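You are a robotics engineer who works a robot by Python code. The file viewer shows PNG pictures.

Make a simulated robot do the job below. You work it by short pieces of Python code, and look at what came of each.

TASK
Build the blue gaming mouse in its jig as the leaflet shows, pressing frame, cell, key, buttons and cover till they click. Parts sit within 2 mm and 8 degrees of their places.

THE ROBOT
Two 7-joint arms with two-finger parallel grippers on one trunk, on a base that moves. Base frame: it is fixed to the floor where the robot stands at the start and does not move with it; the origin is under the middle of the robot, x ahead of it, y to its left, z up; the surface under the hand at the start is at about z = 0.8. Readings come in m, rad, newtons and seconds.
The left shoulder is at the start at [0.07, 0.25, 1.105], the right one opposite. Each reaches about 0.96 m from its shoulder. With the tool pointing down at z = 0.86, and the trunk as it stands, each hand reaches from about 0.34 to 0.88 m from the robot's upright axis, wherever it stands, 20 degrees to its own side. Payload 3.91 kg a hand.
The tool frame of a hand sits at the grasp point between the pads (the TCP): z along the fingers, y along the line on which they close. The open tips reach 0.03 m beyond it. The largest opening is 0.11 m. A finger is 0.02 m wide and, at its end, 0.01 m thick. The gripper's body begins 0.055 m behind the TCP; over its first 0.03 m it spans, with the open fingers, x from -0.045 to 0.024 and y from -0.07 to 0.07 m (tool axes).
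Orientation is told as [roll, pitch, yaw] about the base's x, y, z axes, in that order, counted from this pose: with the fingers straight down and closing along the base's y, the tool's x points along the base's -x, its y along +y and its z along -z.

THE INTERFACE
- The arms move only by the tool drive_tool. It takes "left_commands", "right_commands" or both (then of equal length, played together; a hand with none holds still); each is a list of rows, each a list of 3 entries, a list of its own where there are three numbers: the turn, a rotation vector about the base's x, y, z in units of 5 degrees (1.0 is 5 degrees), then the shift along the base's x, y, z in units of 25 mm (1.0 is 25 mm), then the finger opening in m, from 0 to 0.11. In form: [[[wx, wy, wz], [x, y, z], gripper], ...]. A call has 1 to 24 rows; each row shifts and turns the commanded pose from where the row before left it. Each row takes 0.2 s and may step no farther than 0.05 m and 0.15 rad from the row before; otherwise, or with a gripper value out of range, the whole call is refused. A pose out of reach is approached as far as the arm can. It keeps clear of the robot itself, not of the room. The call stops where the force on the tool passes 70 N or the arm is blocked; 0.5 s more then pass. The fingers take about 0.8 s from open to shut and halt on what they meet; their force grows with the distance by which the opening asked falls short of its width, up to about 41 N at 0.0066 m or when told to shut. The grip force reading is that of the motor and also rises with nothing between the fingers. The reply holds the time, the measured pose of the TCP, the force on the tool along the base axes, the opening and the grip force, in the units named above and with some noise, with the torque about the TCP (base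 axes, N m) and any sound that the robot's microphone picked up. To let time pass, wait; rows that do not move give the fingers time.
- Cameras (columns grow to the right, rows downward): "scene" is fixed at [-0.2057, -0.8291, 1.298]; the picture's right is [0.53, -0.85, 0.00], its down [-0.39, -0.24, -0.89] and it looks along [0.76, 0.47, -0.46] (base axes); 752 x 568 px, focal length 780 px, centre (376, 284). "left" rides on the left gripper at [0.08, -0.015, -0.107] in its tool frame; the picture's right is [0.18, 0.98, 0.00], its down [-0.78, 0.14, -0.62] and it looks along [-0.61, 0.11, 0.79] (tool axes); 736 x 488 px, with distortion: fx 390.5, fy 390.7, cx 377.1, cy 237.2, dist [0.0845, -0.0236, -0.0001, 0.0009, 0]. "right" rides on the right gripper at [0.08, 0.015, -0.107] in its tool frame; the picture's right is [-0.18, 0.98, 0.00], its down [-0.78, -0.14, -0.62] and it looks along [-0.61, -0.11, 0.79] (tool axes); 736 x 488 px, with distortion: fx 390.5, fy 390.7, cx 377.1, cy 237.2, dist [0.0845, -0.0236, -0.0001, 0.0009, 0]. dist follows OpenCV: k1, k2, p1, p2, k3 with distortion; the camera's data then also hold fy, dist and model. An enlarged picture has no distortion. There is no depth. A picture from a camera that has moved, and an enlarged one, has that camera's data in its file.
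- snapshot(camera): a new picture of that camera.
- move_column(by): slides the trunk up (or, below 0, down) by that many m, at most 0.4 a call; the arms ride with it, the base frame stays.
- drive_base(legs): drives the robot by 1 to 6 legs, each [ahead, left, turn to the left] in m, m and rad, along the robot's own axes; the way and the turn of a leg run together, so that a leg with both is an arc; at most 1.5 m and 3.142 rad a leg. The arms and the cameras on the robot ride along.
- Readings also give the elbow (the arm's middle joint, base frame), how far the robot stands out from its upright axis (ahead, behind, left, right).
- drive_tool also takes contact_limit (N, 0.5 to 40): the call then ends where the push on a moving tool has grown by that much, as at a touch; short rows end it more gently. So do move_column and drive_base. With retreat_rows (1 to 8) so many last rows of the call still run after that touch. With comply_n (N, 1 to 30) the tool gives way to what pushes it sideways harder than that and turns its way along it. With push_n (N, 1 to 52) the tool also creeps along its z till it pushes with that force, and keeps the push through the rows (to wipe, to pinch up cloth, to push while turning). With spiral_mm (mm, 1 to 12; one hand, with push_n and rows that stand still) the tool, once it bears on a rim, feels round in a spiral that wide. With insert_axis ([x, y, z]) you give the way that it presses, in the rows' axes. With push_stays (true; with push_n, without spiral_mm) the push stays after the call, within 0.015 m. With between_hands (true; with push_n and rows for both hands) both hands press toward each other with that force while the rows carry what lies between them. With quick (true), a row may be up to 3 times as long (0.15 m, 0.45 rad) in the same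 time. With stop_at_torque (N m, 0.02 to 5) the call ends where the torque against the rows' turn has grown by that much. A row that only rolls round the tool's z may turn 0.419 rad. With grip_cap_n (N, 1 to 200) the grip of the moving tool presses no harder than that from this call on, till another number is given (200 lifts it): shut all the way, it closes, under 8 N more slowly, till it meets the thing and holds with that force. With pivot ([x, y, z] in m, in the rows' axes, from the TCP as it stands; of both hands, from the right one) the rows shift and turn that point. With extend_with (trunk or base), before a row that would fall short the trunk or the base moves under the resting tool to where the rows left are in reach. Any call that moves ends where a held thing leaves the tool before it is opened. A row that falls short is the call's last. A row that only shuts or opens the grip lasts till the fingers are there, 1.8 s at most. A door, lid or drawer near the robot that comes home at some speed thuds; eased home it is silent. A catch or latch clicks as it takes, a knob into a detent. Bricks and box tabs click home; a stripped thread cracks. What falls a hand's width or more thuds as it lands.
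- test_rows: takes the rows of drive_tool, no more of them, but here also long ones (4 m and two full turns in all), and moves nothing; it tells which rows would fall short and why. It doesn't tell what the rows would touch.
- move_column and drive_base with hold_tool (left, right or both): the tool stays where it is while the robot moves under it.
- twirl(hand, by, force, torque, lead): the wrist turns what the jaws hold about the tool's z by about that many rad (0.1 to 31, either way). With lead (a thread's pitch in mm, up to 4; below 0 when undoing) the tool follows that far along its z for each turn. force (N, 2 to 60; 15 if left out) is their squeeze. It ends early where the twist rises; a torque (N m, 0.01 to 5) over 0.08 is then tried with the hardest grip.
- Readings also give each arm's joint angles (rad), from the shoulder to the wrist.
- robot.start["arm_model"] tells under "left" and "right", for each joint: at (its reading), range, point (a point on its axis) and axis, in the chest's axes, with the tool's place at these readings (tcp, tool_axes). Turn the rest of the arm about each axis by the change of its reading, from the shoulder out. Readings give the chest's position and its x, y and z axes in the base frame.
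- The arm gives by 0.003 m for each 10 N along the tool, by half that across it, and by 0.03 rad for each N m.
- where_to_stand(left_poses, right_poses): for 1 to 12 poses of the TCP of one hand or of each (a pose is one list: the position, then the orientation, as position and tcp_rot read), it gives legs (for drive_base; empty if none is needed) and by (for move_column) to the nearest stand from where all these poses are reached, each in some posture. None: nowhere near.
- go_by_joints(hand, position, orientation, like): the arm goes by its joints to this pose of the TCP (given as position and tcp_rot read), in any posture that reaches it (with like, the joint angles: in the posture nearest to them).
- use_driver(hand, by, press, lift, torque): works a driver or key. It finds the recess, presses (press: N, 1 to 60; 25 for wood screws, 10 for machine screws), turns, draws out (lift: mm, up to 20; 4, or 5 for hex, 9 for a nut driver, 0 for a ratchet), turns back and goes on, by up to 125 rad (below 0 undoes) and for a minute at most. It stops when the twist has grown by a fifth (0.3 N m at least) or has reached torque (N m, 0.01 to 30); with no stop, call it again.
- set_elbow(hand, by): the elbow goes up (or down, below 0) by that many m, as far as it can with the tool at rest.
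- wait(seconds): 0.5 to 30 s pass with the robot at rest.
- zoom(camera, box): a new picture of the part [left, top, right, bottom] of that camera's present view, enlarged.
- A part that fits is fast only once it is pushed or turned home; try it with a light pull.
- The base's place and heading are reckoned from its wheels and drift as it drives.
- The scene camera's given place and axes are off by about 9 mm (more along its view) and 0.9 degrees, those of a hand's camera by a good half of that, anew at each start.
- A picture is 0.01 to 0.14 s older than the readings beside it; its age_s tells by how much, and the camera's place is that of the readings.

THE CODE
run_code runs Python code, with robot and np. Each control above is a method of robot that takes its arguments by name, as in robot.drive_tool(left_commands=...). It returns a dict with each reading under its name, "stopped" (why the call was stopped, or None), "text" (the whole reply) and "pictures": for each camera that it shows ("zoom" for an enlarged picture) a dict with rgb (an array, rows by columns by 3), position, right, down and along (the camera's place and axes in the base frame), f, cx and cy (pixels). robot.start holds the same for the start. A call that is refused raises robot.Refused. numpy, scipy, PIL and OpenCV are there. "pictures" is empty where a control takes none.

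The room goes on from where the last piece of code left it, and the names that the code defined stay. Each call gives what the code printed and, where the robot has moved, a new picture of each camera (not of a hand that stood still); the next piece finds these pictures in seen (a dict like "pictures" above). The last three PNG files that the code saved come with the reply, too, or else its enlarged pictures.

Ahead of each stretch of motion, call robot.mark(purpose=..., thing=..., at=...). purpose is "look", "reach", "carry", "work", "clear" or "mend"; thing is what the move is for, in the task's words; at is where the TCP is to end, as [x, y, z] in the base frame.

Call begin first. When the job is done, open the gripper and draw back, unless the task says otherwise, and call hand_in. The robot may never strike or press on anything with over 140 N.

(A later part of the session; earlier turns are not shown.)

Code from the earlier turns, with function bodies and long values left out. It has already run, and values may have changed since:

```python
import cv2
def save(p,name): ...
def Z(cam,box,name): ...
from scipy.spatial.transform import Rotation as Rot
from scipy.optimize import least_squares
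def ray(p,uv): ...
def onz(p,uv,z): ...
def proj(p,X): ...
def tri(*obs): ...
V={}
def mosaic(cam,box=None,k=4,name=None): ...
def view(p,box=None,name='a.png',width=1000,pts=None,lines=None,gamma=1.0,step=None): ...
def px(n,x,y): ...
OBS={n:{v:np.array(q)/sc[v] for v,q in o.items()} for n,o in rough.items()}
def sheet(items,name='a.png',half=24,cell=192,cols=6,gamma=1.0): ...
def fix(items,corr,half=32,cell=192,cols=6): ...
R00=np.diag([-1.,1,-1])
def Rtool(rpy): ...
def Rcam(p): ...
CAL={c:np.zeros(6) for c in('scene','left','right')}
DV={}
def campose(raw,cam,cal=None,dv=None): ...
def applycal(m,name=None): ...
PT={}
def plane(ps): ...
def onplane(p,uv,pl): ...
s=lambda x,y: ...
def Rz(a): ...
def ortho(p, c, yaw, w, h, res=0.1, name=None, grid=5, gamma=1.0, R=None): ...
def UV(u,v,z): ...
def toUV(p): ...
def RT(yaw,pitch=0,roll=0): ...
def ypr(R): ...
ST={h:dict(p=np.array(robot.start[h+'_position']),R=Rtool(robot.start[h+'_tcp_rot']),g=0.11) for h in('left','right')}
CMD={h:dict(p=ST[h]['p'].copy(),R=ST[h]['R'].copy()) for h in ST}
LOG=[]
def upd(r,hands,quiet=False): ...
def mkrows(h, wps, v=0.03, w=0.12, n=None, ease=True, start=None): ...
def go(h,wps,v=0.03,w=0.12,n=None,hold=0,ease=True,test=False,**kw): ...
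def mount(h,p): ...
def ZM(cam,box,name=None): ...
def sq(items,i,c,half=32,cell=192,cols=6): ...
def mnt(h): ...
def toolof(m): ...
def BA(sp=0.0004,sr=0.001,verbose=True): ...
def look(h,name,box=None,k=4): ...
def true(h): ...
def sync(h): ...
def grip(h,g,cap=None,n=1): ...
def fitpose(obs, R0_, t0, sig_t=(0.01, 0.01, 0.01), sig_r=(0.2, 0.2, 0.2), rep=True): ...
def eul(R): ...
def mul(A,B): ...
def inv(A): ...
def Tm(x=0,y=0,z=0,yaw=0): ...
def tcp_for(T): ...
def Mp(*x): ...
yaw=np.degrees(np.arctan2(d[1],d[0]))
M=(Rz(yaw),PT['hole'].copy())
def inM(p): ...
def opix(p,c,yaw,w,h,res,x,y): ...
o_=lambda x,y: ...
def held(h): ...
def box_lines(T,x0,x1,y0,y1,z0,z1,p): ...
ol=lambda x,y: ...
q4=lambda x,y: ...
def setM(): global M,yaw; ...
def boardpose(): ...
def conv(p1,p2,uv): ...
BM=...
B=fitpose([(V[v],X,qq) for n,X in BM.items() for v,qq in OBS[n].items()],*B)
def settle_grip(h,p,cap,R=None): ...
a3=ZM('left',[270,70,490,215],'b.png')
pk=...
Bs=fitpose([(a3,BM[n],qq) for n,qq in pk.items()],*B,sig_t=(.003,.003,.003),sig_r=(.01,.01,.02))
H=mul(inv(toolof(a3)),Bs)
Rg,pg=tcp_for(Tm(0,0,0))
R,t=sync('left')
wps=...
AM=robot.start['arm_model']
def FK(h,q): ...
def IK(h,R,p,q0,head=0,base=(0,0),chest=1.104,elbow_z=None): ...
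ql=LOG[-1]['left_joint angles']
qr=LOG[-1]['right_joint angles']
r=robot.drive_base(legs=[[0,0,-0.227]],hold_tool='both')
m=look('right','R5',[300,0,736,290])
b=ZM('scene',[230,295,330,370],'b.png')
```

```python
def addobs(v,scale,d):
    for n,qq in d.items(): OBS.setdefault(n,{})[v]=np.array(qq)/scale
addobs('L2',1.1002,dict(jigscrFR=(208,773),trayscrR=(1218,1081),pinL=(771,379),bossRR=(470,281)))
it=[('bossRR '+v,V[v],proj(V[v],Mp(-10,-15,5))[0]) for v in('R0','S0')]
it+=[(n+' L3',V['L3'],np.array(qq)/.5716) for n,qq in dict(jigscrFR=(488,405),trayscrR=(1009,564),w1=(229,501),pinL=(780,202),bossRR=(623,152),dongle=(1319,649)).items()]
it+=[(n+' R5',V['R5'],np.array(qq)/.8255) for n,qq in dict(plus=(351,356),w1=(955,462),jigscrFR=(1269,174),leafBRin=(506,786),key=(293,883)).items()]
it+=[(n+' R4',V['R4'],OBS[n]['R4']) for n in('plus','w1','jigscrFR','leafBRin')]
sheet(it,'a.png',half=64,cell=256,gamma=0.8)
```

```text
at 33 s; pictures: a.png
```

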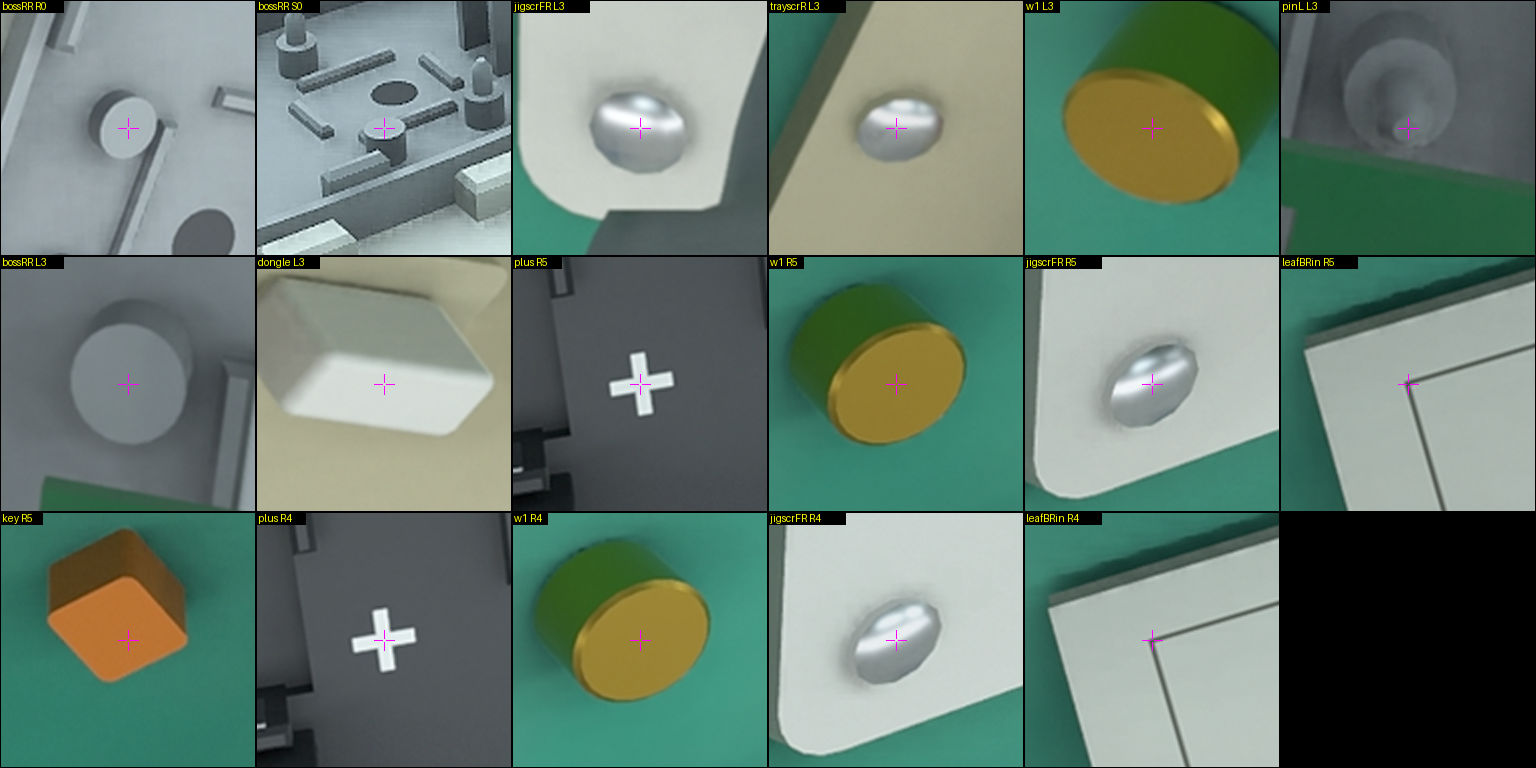

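```python
fix(it,[(128,127),(382,128.5),(640,132),(899,129),(1151,139),(1409,132),(128,384),(389,395),(641.5,384),(898,386),(1153,385),(1407,384),(118,629),(384,640),(642,643),(898,641),(1151,641)],half=64,cell=256)
CALbak={k:v.copy() for k,v in CAL.items()}
BA(sp=0.0012,sr=0.0012);setM();print(M[1],yaw,inM(PT['bossRR']))
for v in('R0','R1','R2','R3','R4','R5','L0','L1','L2','L3'):
    R,t=toolof(V[v]);print(v,'pic-reading',((t-V[v]['tool'][1])*1000).round(1),(Rot.from_matrix(R@V[v]['tool'][0].T).as_rotvec()*1000).round(1),'pic-cam',(DV[v]*1000).round(1))
```

```text
L0 27 rms 0.25 []
L1 15 rms 0.13 []
L2 4 rms 0.56 []
L3 6 rms 0.44 []
R0 20 rms 0.35 []
R1 4 rms 0.16 []
R2 2 rms 0.14 []
R3 8 rms 0.16 []
R4 4 rms 0.48 []
R5 5 rms 0.20 []
S0 47 rms 0.30 []
xf S1 R1 [ 0. -0.]
xf S1 R1 [ 1.1 -0.7]
xf S1 R1 [ 0.2 -0.1]
xf S2 R2 [-1.2  0.6]
xf S2 R2 [ 0. -0.]
xf S2 R2 [-1.2  0. ]
scene [11.7 -5.6  6.4  1.9  0.  -6.6] +- [2.3 1.9 2.  1.8 2.1 1.5]
left [ -5.4 -10.2  -5.3   5.7  -0.4  -0.9] +- [3.2 2.1 1.4 0.4 0.6 0.5]
right [ 2.7 -5.7  6.1 -0.9  1.6  4.2] +- [2.5 2.  1.4 0.3 0.5 0.5]
finger [0.0096 0.03  ]
L0 [ 0.07  0.06  0.33 -0.07  0.22 -0.07]
L1 [ 0.11 -0.29 -0.35  0.56 -0.37  0.19]
L2 [-0.57  0.44 -0.23 -1.26 -0.5   0.2 ]
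L3 [-0.13 -0.09  0.3  -0.61  0.41 -0.71]
R0 [-0.02  0.03  0.24 -0.02 -0.39  0.25]
R1 [-0.19 -0.08  0.17 -0.06  0.71  0.23]
R2 [ 0.03  0.08  0.15  0.01 -0.17  0.08]
R3 [ 0.15  0.2   0.05  0.07 -0.27 -0.2 ]
R4 [ 0.98 -0.31 -1.67  0.87  0.97 -0.28]
R5 [-0.39 -0.05  0.69  0.52 -0.4   0.21]
hole [ 0.4069 -0.297   0.8066] +- [0.5759 0.5609 0.9306]
[ 0.4069 -0.297   0.8066] -21.189816733136226 [-10.0754 -15.0646   5.1055]
R0 pic-reading [-0.6 -1.3 -0.9] [-0.9 -2.5 -0.3] pic-cam [-0.   0.   0.2 -0.  -0.4  0.3]
R1 pic-reading [-0.6 -1.4 -0. ] [-0.7  0.5  0.2] pic-cam [-0.2 -0.1  0.2 -0.1  0.7  0.2]
R2 pic-reading [-0.1 -0.9  0.7] [ 0.  -2.9 -1.2] pic-cam [ 0.   0.1  0.2  0.  -0.2  0.1]
R3 pic-reading [-0.  -2.3  0.4] [ 0.5 -1.9 -1.5] pic-cam [ 0.1  0.2  0.   0.1 -0.3 -0.2]
R4 pic-reading [-0.2  0.1  0.6] [-1.1 -0.  -3. ] pic-cam [ 1.  -0.3 -1.7  0.9  1.  -0.3]
R5 pic-reading [ 0.8 -1.9 -0.4] [-2.  -1.3 -0.8] pic-cam [-0.4 -0.   0.7  0.5 -0.4  0.2]
L0 pic-reading [0.1 0.4 0.5] [-1.5 -0.7  0.2] pic-cam [ 0.1  0.1  0.3 -0.1  0.2 -0.1]
L1 pic-reading [-2.  -0.5  0.1] [ 1.3 -0.4  1.5] pic-cam [ 0.1 -0.3 -0.4  0.6 -0.4  0.2]
L2 pic-reading [-2.  -1.2 -0.1] [ 0.1 -1.4  0.9] pic-cam [-0.6  0.4 -0.2 -1.3 -0.5  0.2]
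L3 pic-reading [-1.  -1.2  1.5] [ 0.2 -0.9  3.3] pic-cam [-0.1 -0.1  0.3 -0.6  0.4 -0.7]
at 33 s; pictures: none, as the robot has not moved
```

```python
def gray(im): 
    g=im.astype(np.float32).mean(2);return cv2.GaussianBlur(g,(0,0),0.8)
def inside(p,X,mg=8):
    q=proj(p,X);h_,w_=p['rgb'].shape[:2];return (q>mg).all() and (q[:,0]<w_-mg).all() and (q[:,1]<h_-mg).all()
def match(ref,cur,X,size=6,search=3.0,res=0.1,R=None):
    R=M[0] if R is None else R
    cs=np.array([(a_,b_,0) for a_ in(-1,1) for b_ in(-1,1)])@R.T/2000
    if not inside(ref,X+cs*size) or not inside(cur,X+cs*(size+2)): return None
    T=gray(ortho(ref,X,0,size,size,res,R=R));I=gray(ortho(cur,X,0,size+2*search,size+2*search,res,R=R))
    c=cv2.matchTemplate(I,T,cv2.TM_CCOEFF_NORMED);_,mx,_,(x,y)=cv2.minMaxLoc(c)
    if not(0<x<c.shape[1]-1 and 0<y<c.shape[0]-1): return None
    sp=lambda a,b,c_:0.5*(a-c_)/(a-2*b+c_-1e-9)
    dx=(x+sp(*c[y,x-1:x+2])-(c.shape[1]-1)/2)*res;dy=-(y+sp(*c[y-1:y+2,x])-(c.shape[0]-1)/2)*res
    return mx,proj(cur,X+R@[dx/1000,dy/1000,0])[0],(round(dx,2),round(dy,2))
def refine(cur,obs,rep=True,st=0.001,sr=0.0012):
    R_,t_=Rcam(cur),cur['position'].copy()
    def setp(x):
        R=Rot.from_rotvec(x[:3]).as_matrix()@R_;cur.update(position=t_+x[3:],right=R[:,0],down=R[:,1],along=R[:,2])
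    X=np.array([o[0] for o in obs]);Q=np.array([o[1] for o in obs])
    def res(x): setp(x);return np.concatenate([((proj(cur,X)-Q)*1560/cur['f']/0.8).ravel(),x[:3]/sr,x[3:]/st])
    s_=least_squares(res,np.zeros(6),x_scale=1e-3,loss='soft_l1',f_scale=1.5);setp(s_.x)
    if rep: print('refine n',len(obs),'corr',(s_.x*1000).round(2),'maxres',abs(s_.fun[:-6]).max().round(1))
JF=[(x,sy*y,z) for sy in(1,-1) for x,y,z in((-6.5,34,4),(6.5,34,4),(-27.5,34,4),(-40.5,34,4),(54,40,-1.3),(-88,40,-1.3),(58,44,-2),(-92,44,-2),(48,9,4),(-82,9,4))]
def track(cur,refs,pts=None,thr=0.9,rep=True):
    obs=[];info=[]
    for X in (pts if pts is not None else [Mp(*x) for x in JF]):
        ms=[mm for mm in(match(V[v],cur,X,size=7) for v in refs) if mm]
        if ms:
            mm=max(ms,key=lambda a:a[0])
            if mm[0]>thr: obs.append((X,mm[1]));info.append(mm[2])
    if obs: refine(cur,obs,rep)
    else: print('NO MATCH')
    return info
def held(h,refs=None,name='c.png',box=None,gamma=0.8,pts=None):
    a=ZM(h,box or [200,0,560,238]);T0=mul(inv(M),mul(toolof(a),H))
    if refs: track(a,refs,pts)
    R,t=toolof(a);CMD[h]=dict(p=t,R=R);T=mul(inv(M),mul((R,t),H));print('held part in M: picture',(T[1]*1000).round(2),eul(T[0]),' reported',(T0[1]*1000).round(2))
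    global CUR,CURZ;CUR=a
    if name:
        z=ZM(h,[285,95,465,215]);z.update({k:a[k] for k in('position','right','down','along')});CURZ=z;view(z,None,name,1100,gamma=gamma)
    return T
# in-hand pose check
T0=mul(toolof(V['L3']),H)
pk=dict(bhL=(812,265.5),bhR=(614.5,320),redL=(762,459),redR=(606,434.5),pad1=(810,309),pad4=(795.5,364.5),win2=(659.5,344.5),win1=(740,357.5))
print([ (proj(V['L3'],T0[1]+T0[0]@np.array(BM[n])/1000)[0]*.5716-qq).round(1).tolist() for n,qq in pk.items()])
print(proj(b,[T0[1]+T0[0]@np.array(X)/1000 for X in((-8,15,6.6),(-15,20,6.6),(-15,-20,6.6))]))
T=held('left',['L3'],None)
Rg,pg=tcp_for(Tm(0,0,20))
go('left',[(pg+[0,0,0.006],Rg,None),(pg-[0,0,0.021],None,None)],test=True)
r=go('left',[(pg+[0,0,0.006],Rg,None),(pg,None,None)],v=0.006,hold=3)
T=held('left',['L3'])
```

```text
[[-0.4, 0.4], [0.3, 0.3], [0.4, -0.2], [-0.6, 0.1], [-0.4, 0.2], [-0.5, -0.1], [0.1, -0.3], [0.4, 0.1]]
[[190.8682 174.6659]
 [136.7263 175.7374]
 [262.0151 274.6697]]
refine n 11 corr [-0.16 -0.11 -0.18 -0.62  0.45 -0.62] maxres 17.9
held part in M: picture [-0.67  3.61 34.6 ] [ 0.05  0.12 -0.2 ]  reported [ 0.05  3.44 35.22]
2 every row is in reach
left t 34.4 p [ 0.4282 -0.305   0.8645] ypr [-21.37  -0.17  -0.23] F [0.1, 0.5, 0.4] T [-0.03, 0.03, 0.01] w 0.0334 gf 12.6
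   >> None ['left_mean force: [0.23, -0.13, 0.2]', 'right_mean force: [-0.14, 0.03, 0.33]', "left joints allow a turn about the tool's z of: [1.222, -4.887]"]
refine n 5 corr [-0.07 -0.33  2.21 -1.35 -0.95  0.11] maxres 31.3
held part in M: picture [-0.01  0.32 20.93] [ 0.12  0.14 -0.11]  reported [ 0.87  1.56 20.8 ]
c.png origin 0 0 scale 1.4946
at 34 s; pictures: scene, left, c.png
```

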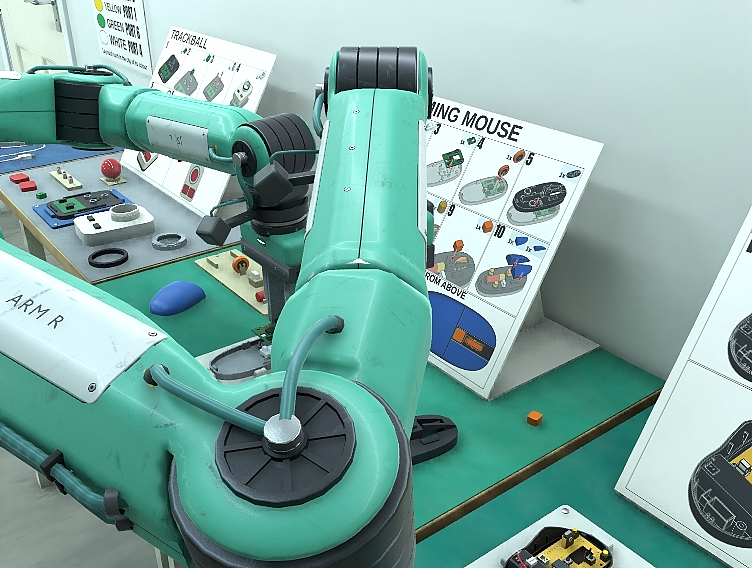

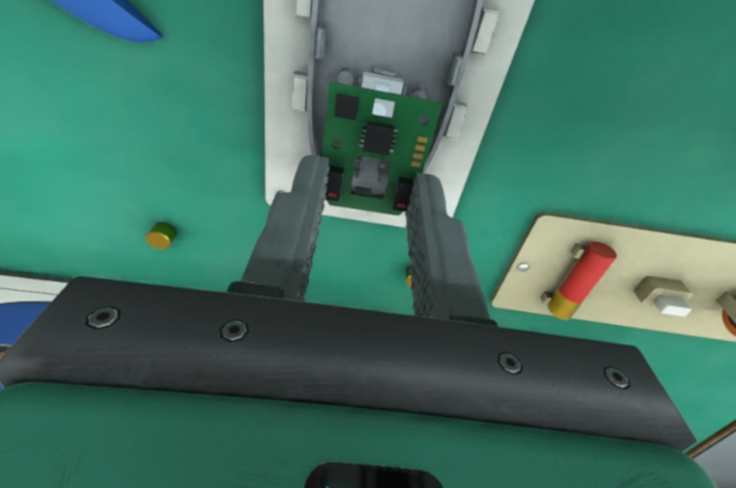

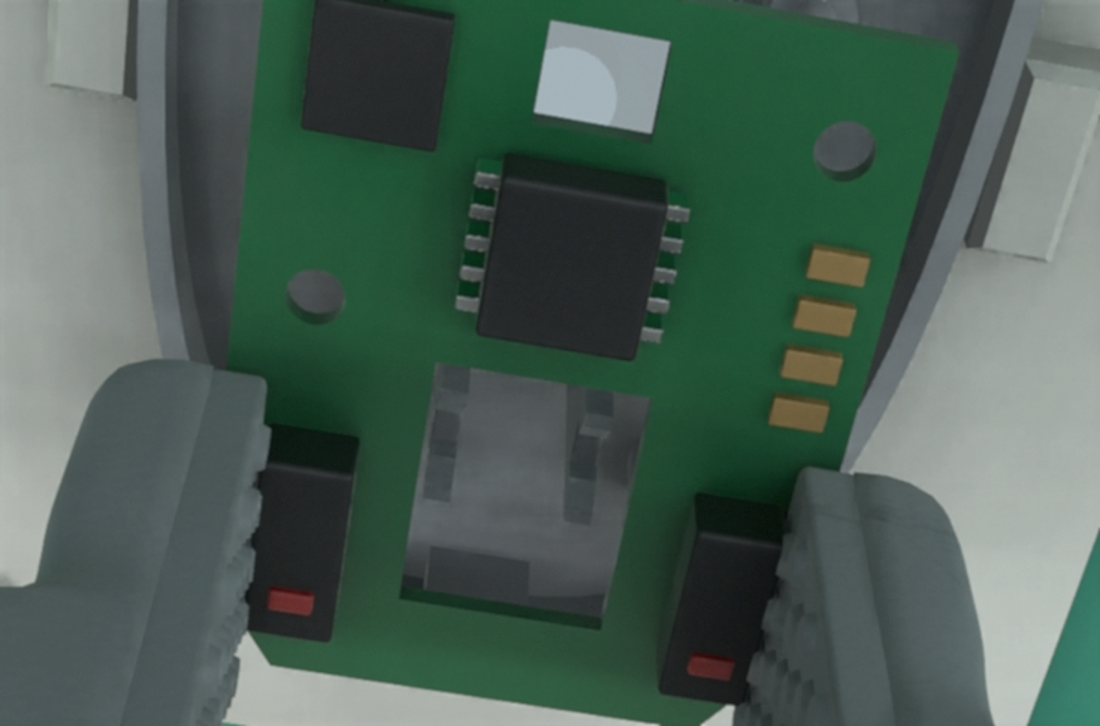

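```python
def track(cur,refs,pts=None,thr=0.9,rep=True):
    obs=[];info=[]
    for X in (pts if pts is not None else [Mp(*x) for x in JF]):
        ms=[mm for mm in(match(V[v],cur,X,size=7) for v in refs) if mm]
        if ms:
            mm=max(ms,key=lambda a:a[0])
            if mm[0]>thr: obs.append((X,mm[1]));info.append(mm[2])
    if not obs: print('NO MATCH');return
    d=np.array(info);ok=np.linalg.norm(d-np.median(d,0),axis=1)<0.7
    if not ok.any(): print('INCONSISTENT',info);return
    refine(cur,[o for o,k in zip(obs,ok) if k],rep)
    return info
def rightcheck():
    z=ZM('right',[300,0,736,290]);t0=toolof(z)[1];i=track(z,['R5'],[PT[n] for n in('plus','jigscrFR','leafBRin')]+[PT['w1']+[0.004,0.003,0],PT['key']+[0.006,0.005,0],PT['plus']+Rz(-32.8)@[-0.0415,0,0]]);print('right reported',t0,'pic',toolof(z)[1],'reading',ST['right']['p'],z['age_s'])
rightcheck();print(toolof(V['R5'])[1])
T=held('left',['L3'],None);print(CUR['age_s'])
b=ZM('scene',[230,295,330,370],'b.png');T0=mul(M,T);print(b['age_s'],proj(b,[T0[1]+T0[0]@np.array(X)/1000 for X in((-8,15,6.6),(-15,20,6.6),(-15,-20,6.6))]))
```

```text
refine n 5 corr [-0.82 -0.31  0.57  0.48 -0.16  0.35] maxres 0.4
right reported [ 0.3177 -0.5064  0.9704] pic [ 0.3183 -0.5066  0.9709] reading [ 0.3175 -0.5049  0.9711] 0.078
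[ 0.3181 -0.5069  0.9707]
refine n 4 corr [-0.42  0.2   1.37 -1.21 -0.89 -0.06] maxres 1.2
held part in M: picture [ 0.05  0.3  20.74] [ 0.07  0.17 -0.14]  reported [ 0.87  1.56 20.8 ]
0.091
0.099 [[210.1469 258.7398]
 [156.1838 259.7679]
 [281.822  361.0571]]
at 34 s; pictures: b.png
```

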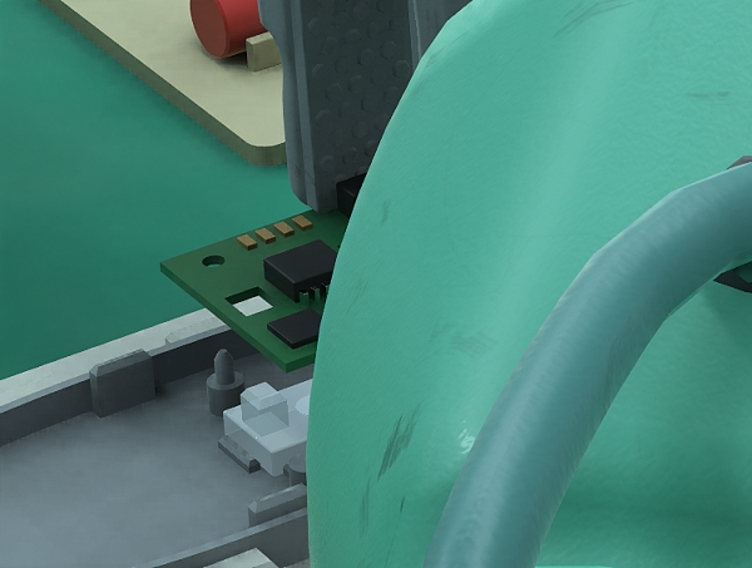

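```python
def shiftH(h,d):
    global H
    H=(H[0],H[1]+CMD[h]['R'].T@M[0]@np.array(d)/1000)
shiftH('left',(0.35,-0.1,-0.6))
Rg,pg=tcp_for(Tm(0,0,7.5))
r=go('left',[(pg,None,None)],v=0.005,hold=2,contact_limit=4)
T=held('left',['L3'])
def scenecheck(T,pts,box=[230,295,330,370]):
    b=ZM('scene',box);T0=mul(M,T);q=proj(b,[T0[1]+T0[0]@np.array(X)/1000 for X in pts]);print(q.round(1).tolist());save(b,'b.png');return b
b=scenecheck(T,((-8,15,6.6),(-15,20,6.6),(-15,-20,6.6)))
```

```text
left t 35.8 p [ 0.428  -0.3047  0.8516] ypr [-21.37  -0.17  -0.23] F [-0.3, 0.5, 0.8] T [-0.01, 0.02, -0.03] w 0.0334 gf 12.5
   >> None ['left_mean force: [0.12, 0.34, -0.16]', 'right_mean force: [-0.09, -0.1, 0.08]', "left joints allow a turn about the tool's z of: [1.222, -4.887]"]
refine n 4 corr [-0.03 -0.07  0.34 -0.13 -0.69  0.05] maxres 2.3
held part in M: picture [ 0.34 -0.54  6.51] [ 0.08  0.17 -0.22]  reported [0.21 0.13 6.46]
c.png origin 0 0 scale 1.4946
[[221.0, 337.2], [167.4, 338.2], [292.6, 441.0]]
at 36 s; pictures: scene, left, c.png, b.png
```

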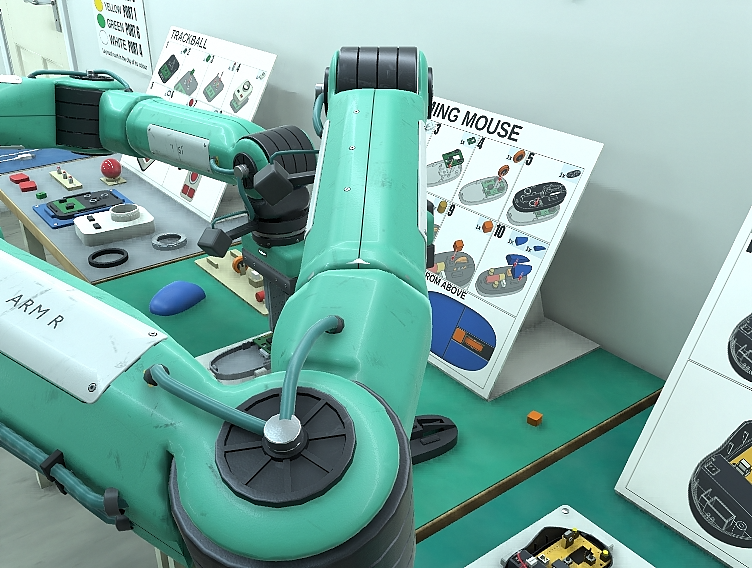

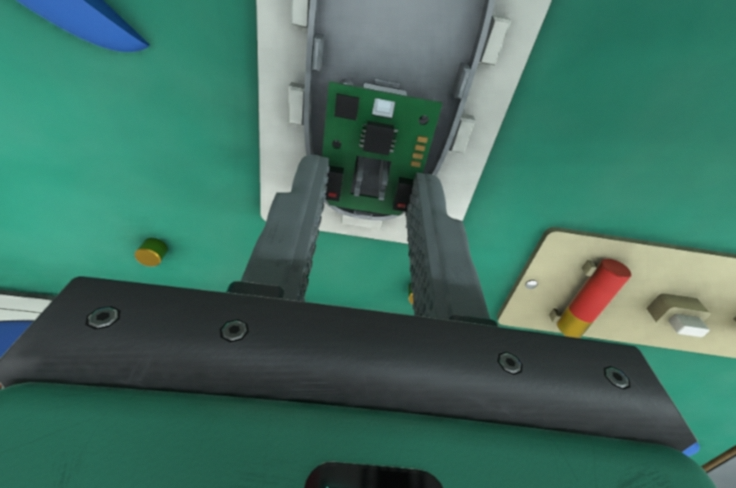

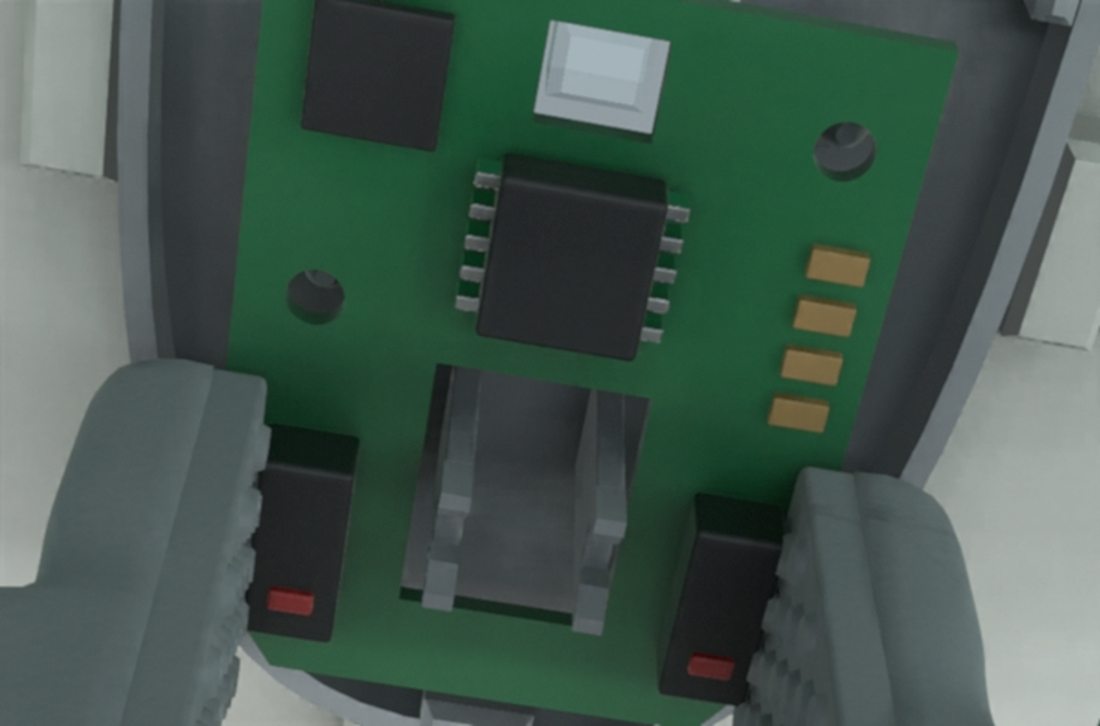

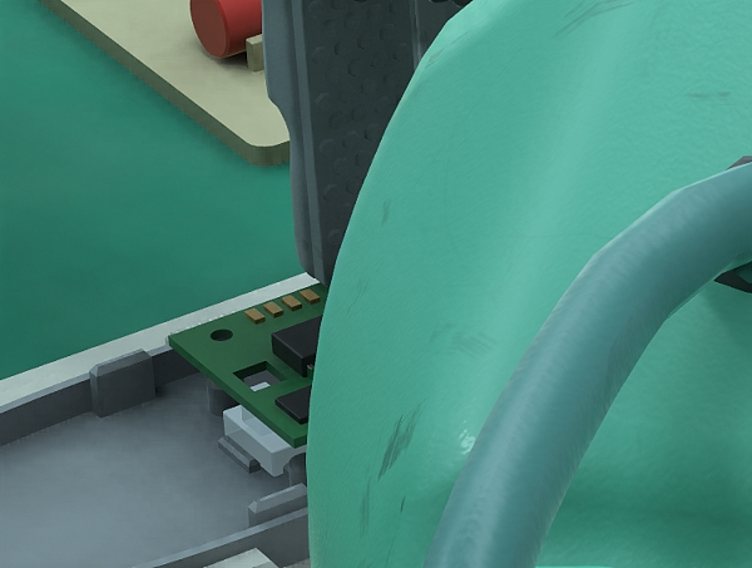

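```python
Rg,pg=tcp_for(Tm(0.1,-0.1,-0.8))
r=go('left',[(pg,None,None)],n=4,hold=2,contact_limit=4)
T=held('left',['L3'])
b=scenecheck(T,((-8,15,6.6),(-15,20,6.6),(-15,-20,6.6)));print('seated:',proj(b,[Mp(*X) for X in((-8,15,6.6),(-15,20,6.6),(-15,-20,6.6))]))
```

```text
left t 37.2 p [ 0.4272 -0.3055  0.8435] ypr [-21.37  -0.17  -0.17] F [0.4, 0.5, -0.2] T [-0.02, -0.01, -0.01] w 0.0334 gf 12.3
   >> None ['left_mean force: [0.05, 0.12, -0.04]', 'right_mean force: [0.46, 0.14, 0.11]', "left joints allow a turn about the tool's z of: [1.222, -4.887]"]
refine n 4 corr [-0.01 -0.02  0.42 -0.46 -0.37  0.48] maxres 1.5
held part in M: picture [-0.34 -0.68  0.  ] [ 0.02  0.23 -0.13]  reported [-0.05 -0.19 -0.47]
c.png origin 0 0 scale 1.4946
[[220.9, 373.4], [167.4, 374.4], [292.0, 478.4]]
seated: [[220.5715 371.1046]
 [167.1368 372.1496]
 [291.6313 476.5967]]
at 37 s; pictures: scene, left, c.png, b.png
```

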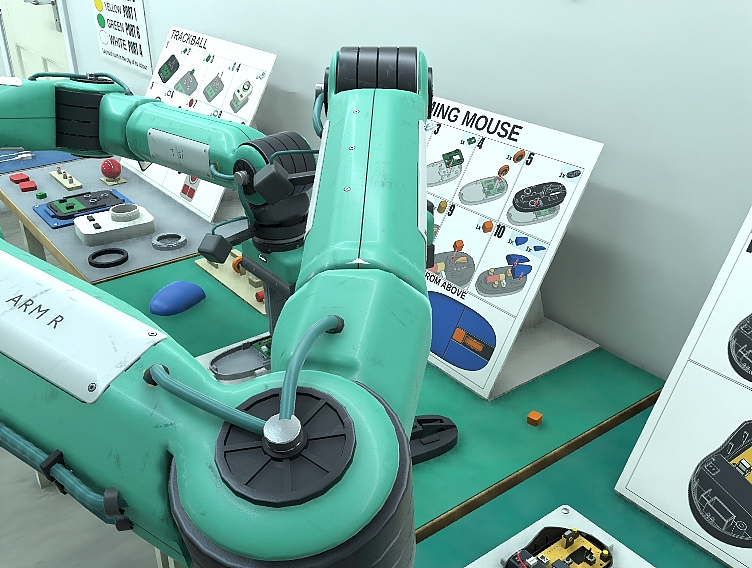

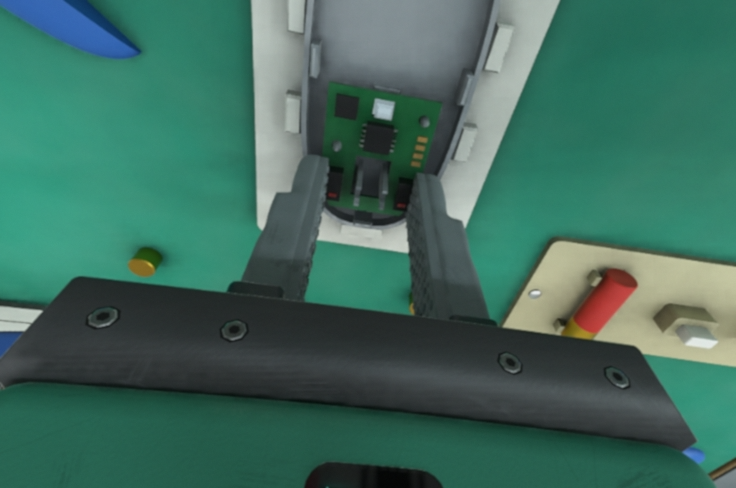

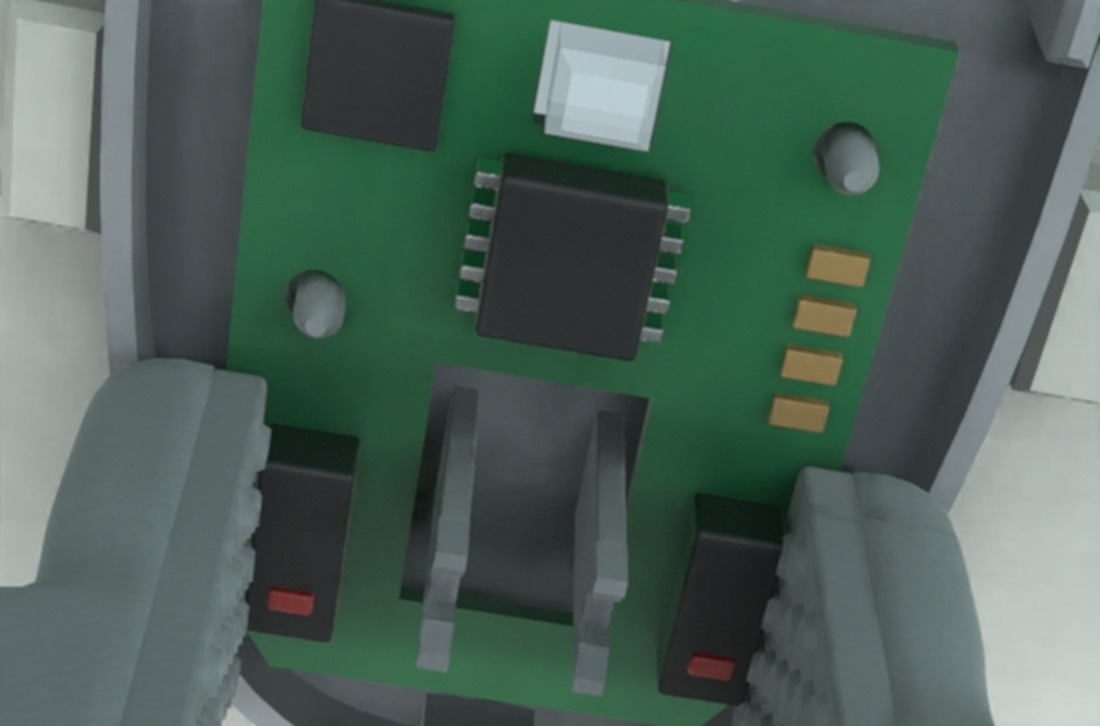

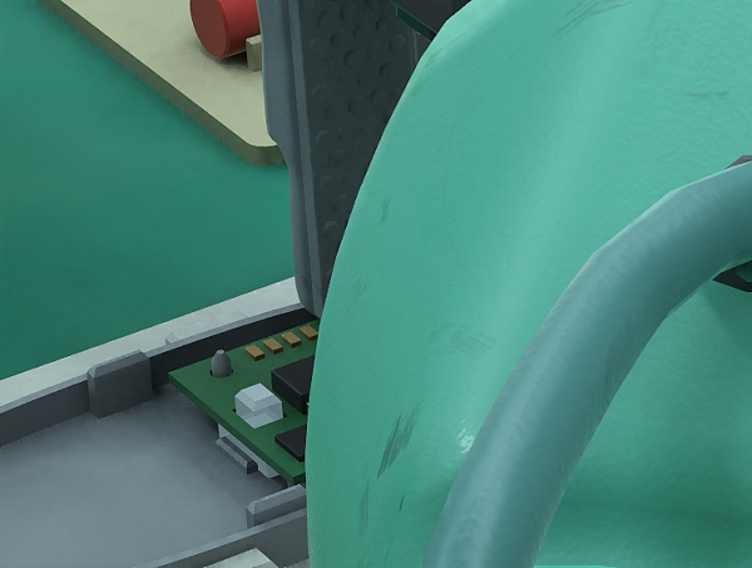

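```python
robot.mark(purpose='clear',thing='board',at=(CMD['left']['p']+[0,0,0.035]).tolist())
grip('left',0.040)
m=look('left','L4',[200,0,736,380]);track(m,['L3'],[Mp(*x) for x in JF]+[PT['trayscrR'],PT['dongle']+[0,0.006,0],PT['dongle']-[0,0.006,0]])
view(m,[350,250,1100,1000],'c.png',1100,gamma=0.8)
w0=onz(V['L0'],np.array((479,212))/.4921,0.8165);print(w0,toUV(w0))
def cyl_lines(T,r,y0,y1,p,axis=1):
    a=np.linspace(0,2*np.pi,60);L=[]
    for yy in(y0,y1):
        c_,s_,k=r*np.cos(a),r*np.sin(a),yy+0*a
        X=np.stack({0:[k,c_,s_],1:[c_,k,s_],2:[c_,s_,k]}[axis],1);L.append(proj(p,X/1000@T[0].T+T[1]))
    return L
def mask_orange(im):
    im=im.astype(float);return (im[...,0]>1.35*im[...,1])&(im[...,0]>2*im[...,2])&(im[...,1]>1.15*im[...,2])&(im[...,0]>40)
def blob(p,X,fn,rad=0.03):
    q=proj(p,X)[0];rr=rad*p['f']/((X-p['position'])@p['along']);H_,W_=p['rgb'].shape[:2]
    l,t=int(max(0,q[0]-rr)),int(max(0,q[1]-rr));mk=fn(p['rgb'][t:int(q[1]+rr),l:int(q[0]+rr)]).astype(np.uint8)
    cs,_=cv2.findContours(cv2.morphologyEx(mk,cv2.MORPH_OPEN,np.ones((3,3))),cv2.RETR_EXTERNAL,cv2.CHAIN_APPROX_NONE);c=max(cs,key=cv2.contourArea)
    return c[:,0]+[l+.5,t+.5]
DIRS=np.stack([np.cos(np.linspace(0,2*np.pi,48,endpoint=False)),np.sin(np.linspace(0,2*np.pi,48,endpoint=False))],1)
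def wheelpts(r,w,ch):
    a=np.linspace(0,2*np.pi,90);return np.concatenate([np.stack([rr*np.cos(a),yy+0*a,rr*np.sin(a)],1) for rr,yy in((r-ch,-w),(r,-w+ch),(r,w-ch),(r-ch,w))])
sil={v:(blob(V[v],w0,mask_orange)@DIRS.T).max(0)+0.5 for v in('S0','R0','L0','L1')}
def res(x):
    P=wheelpts(*x[4:7])/1000@Rz(x[3]).T+x[:3]/1000
    return np.concatenate([(proj(V[v],P)@DIRS.T).max(0)-sil[v] for v in sil])
s_=least_squares(res,np.r_[w0*1000,-21,12,3.5,0.7],loss='soft_l1');print(s_.x,np.abs(s_.fun).reshape(4,-1).mean(1));WH=s_.x
Wt=(Rz(WH[3]),WH[:3]/1000)
for v,nm in(('L1','a.png'),('S0','b.png')):
    qq=proj(V[v],Wt[1])[0];k=190 if v=='L1' else 60
    view(V[v],[qq[0]-k,qq[1]-k,qq[0]+k,qq[1]+k],nm,900,lines=cyl_lines(Wt,WH[4],-WH[5]+WH[6],WH[5]-WH[6],V[v])+cyl_lines(Wt,1.5,-6,6,V[v]),gamma=0.7)
```

```text
left t 37.8 p [ 0.4274 -0.3059  0.8434] ypr [-21.37  -0.11  -0.17] F [-0.2, 1.2, 0.2] T [-0.02, 0.02, 0.02] w 0.04 gf 0.1
   >> None ['left_mean force: [-0.24, 0.3, -0.33]', 'right_mean force: [-0.26, -0.3, 0.04]', "left joints allow a turn about the tool's z of: [1.222, -4.887]"]
L4 true [ 0.4273 -0.3052  0.8446] [-21.27  -0.04  -0.09] true-reading [-0.1  0.7  1.2] true-cmd [ 0.7 -0.  -0.5]
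refine n 7 corr [ 0.06 -0.15  0.83 -0.52 -0.33  0.43] maxres 1.2
c.png origin 350 250 scale 1.1733
[ 0.5603 -0.1173  0.8165] [0.5651 0.0912 0.8165]
[ 560.0641 -117.6507  818.1419  -21.1825   12.3603    3.4854    0.7642] [0.6339 0.3721 0.6838 0.6579]
a.png origin 699 213 scale 1.8947
b.png origin 783 678 scale 6.0
at 38 s; pictures: scene, left, c.png, a.png, b.png
```

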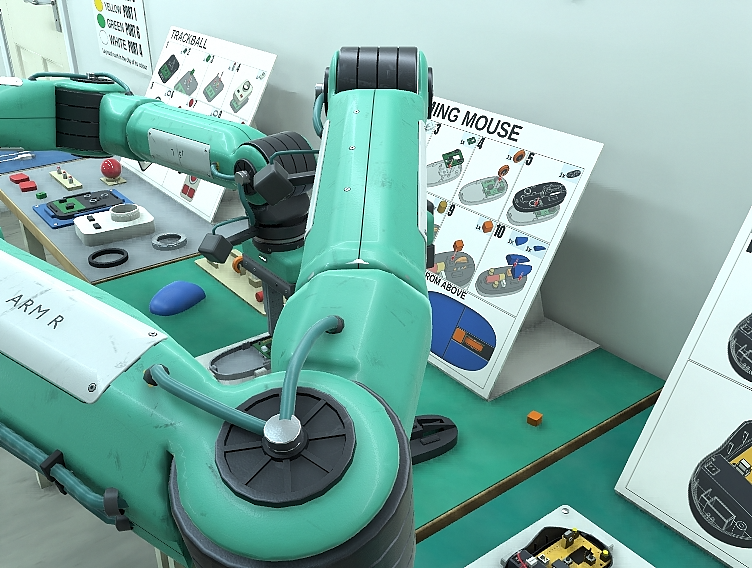

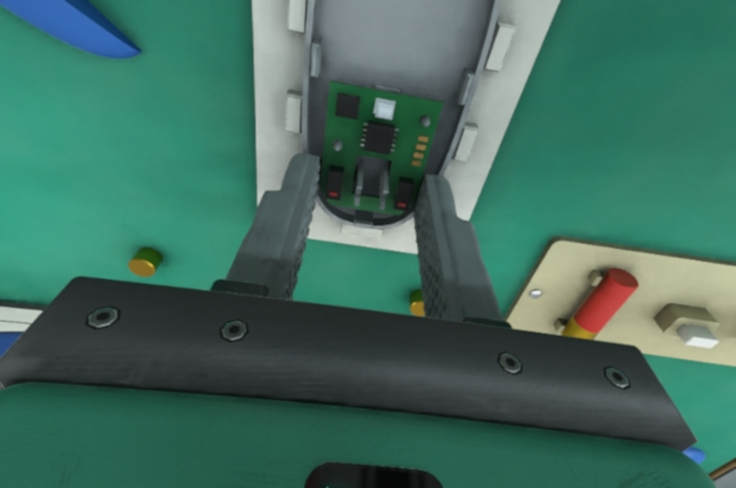

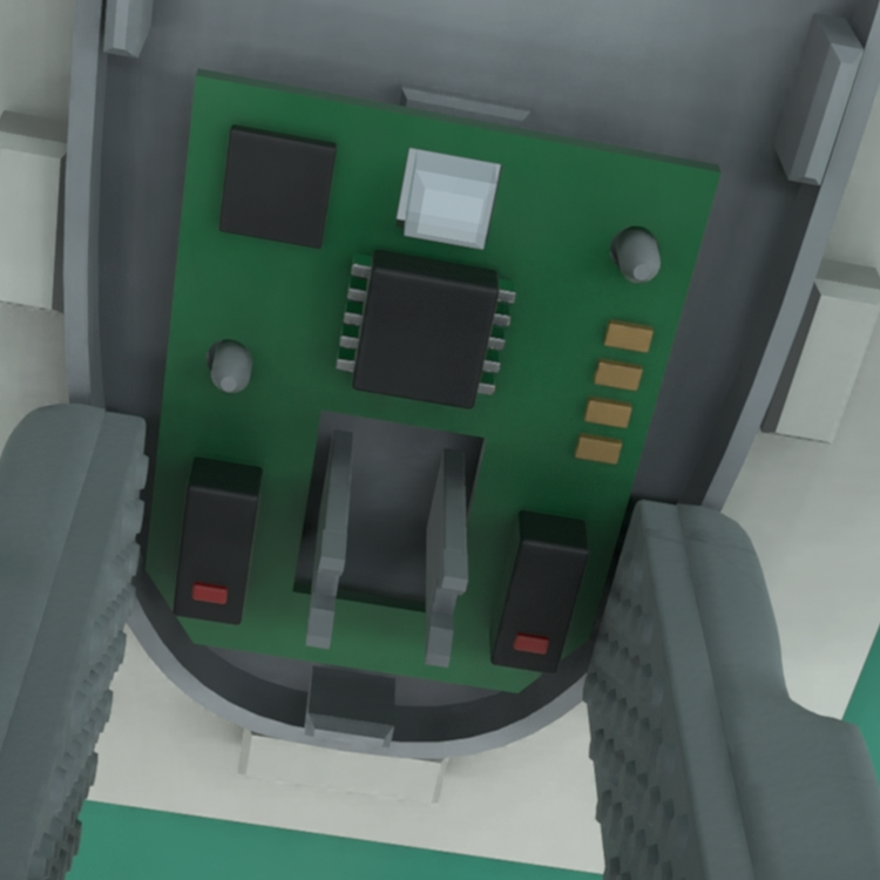

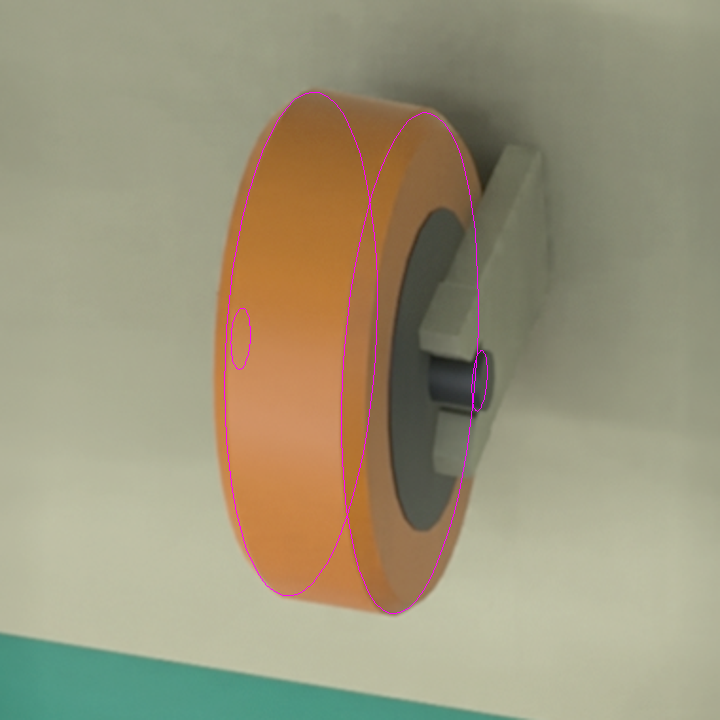

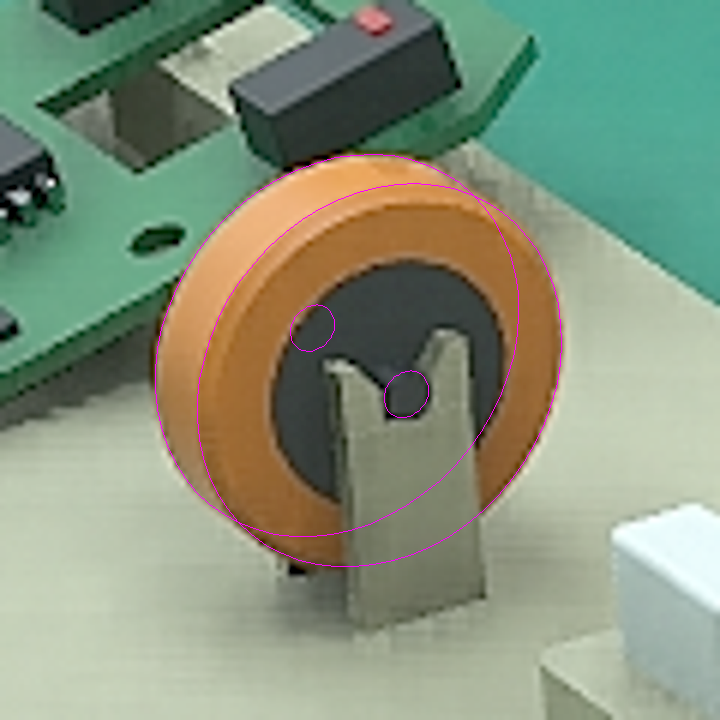

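```python
G=Wt[1]+[0,0,0.035];RG=RT(WH[3])
R,t=toolof(V['L4']);CMD['left']=dict(p=t,R=R)
robot.mark(purpose='reach',thing='wheel',at=G.tolist())
r=go('left',[(t+[0,0,0.022],None,None,0.014),(t+UV(0.008,0.03,0.04),None,0.036,0.025),(G+UV(-0.005,-0.02,0.03),RG,0.02),(G+[0,0,0.016],None,0.018,0.015),(G+[0,0,0.001],None,None,0.008)],v=0.035,hold=2)
a=ZM('left',[200,0,560,238]);R,t=toolof(a);print('reported err',RG.T@(t-G)*1000)
def fitsil(p,P,T0,fn,sig_t,rad=0.03,use=None,sig_yaw=0.5):
    sl=(blob(p,T0[1],fn,rad)@DIRS.T).max(0)+0.5;use=np.ones(48,bool) if use is None else use
    def res(x): return np.r_[((proj(p,P/1000@(Rz(x[3])@T0[0]).T+T0[1]+x[:3]/1000)@DIRS.T).max(0)-sl)[use],x[:3]/sig_t,x[3]/sig_yaw]
    s_=least_squares(res,np.zeros(4),loss='soft_l1');print('sil shift',s_.x.round(2),'res',np.abs(s_.fun[:-4]).mean().round(2))
    return Rz(s_.x[3])@T0[0],T0[1]+s_.x[:3]/1000
z=ZM('left',[285,95,465,215],'c.png')
Ws=fitsil(z,wheelpts(*WH[4:]),Wt,mask_orange,np.array([3,3,0.05]))
G2=Ws[1]+[0,0,0.035];print('picture err',Rz(-21).T@(t-G2)*1000,ypr(R));CMD['left']=dict(p=t,R=R)
```

```text
left t 40.9 p [ 0.5616 -0.1165  0.8524] ypr [-21.31  -0.34   0.06] F [-0.9, -0.5, 0.2] T [0.0, 0.02, -0.01] w 0.0193 gf 0.0
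   >> None ['left_mean force: [-0.03, -0.05, -0.31]', 'right_mean force: [0.33, 0.33, 0.01]', "left joints allow a turn about the tool's z of: [0.873, -5.061]"]
reported err [-1.4101  0.9752 -1.1032]
sil shift [ 1.23 -0.85 -0.    0.24] res 1.05
picture err [-0.0424  1.3192  1.1051] [-21.2991  -0.2365   0.0533]
at 41 s; pictures: scene, left, c.png
```

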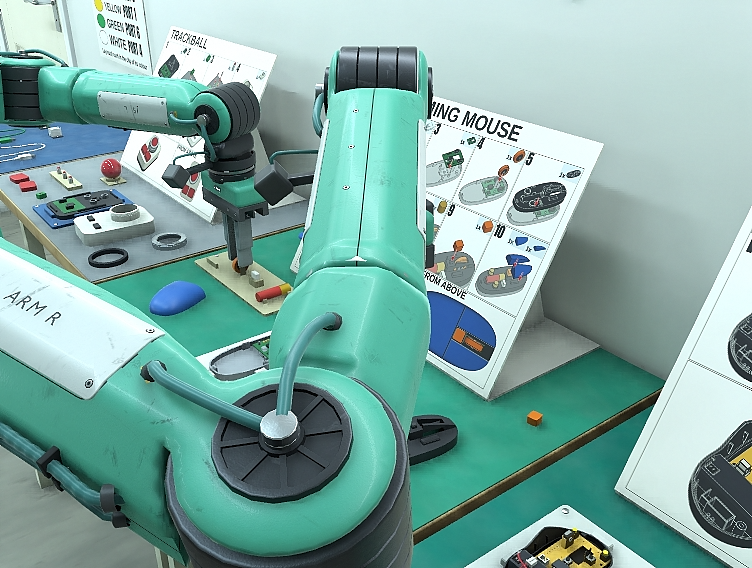

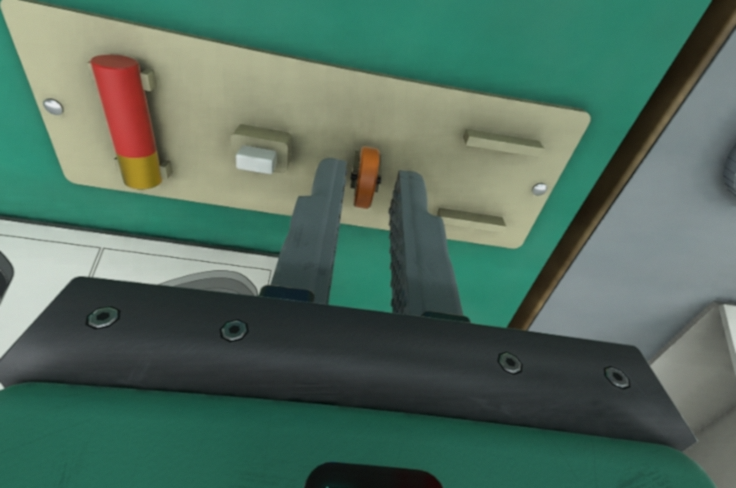

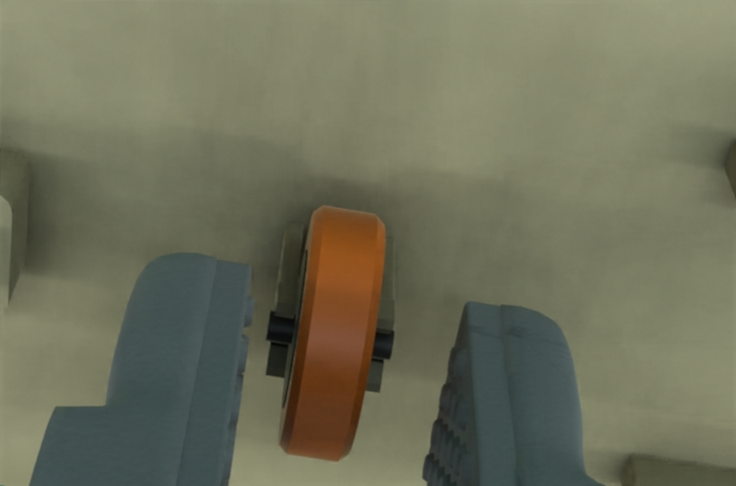

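```python
settle_grip('left',G2,12)
m=look('left','L5',[0,30,620,270]);view(m,None,'a.png',1500)
z=ZM('left',[285,95,465,215],'c.png');b=ZM('scene',[205,235,285,295],'b.png')
```

```text
left t 42.4 p [ 0.5617 -0.1181  0.8525] ypr [-21.31  -0.34   0.06] F [0.0, 0.3, 0.5] T [0.03, -0.02, 0.03] w 0.0066 gf 8.9
   >> None ["left joints allow a turn about the tool's z of: [0.873, -5.061]"]
err (tool-ish axes) [-0.1733  0.5209 -1.6552] [-21.2876  -0.3207   0.1352]
L5 true [ 0.5613 -0.1179  0.8515] [-21.29  -0.32   0.14] true-reading [-0.4  0.2 -1. ] true-cmd [0. 0. 0.]
a.png origin 0 0 scale 0.6219
at 42 s; pictures: scene, left, a.png, c.png, b.png
```

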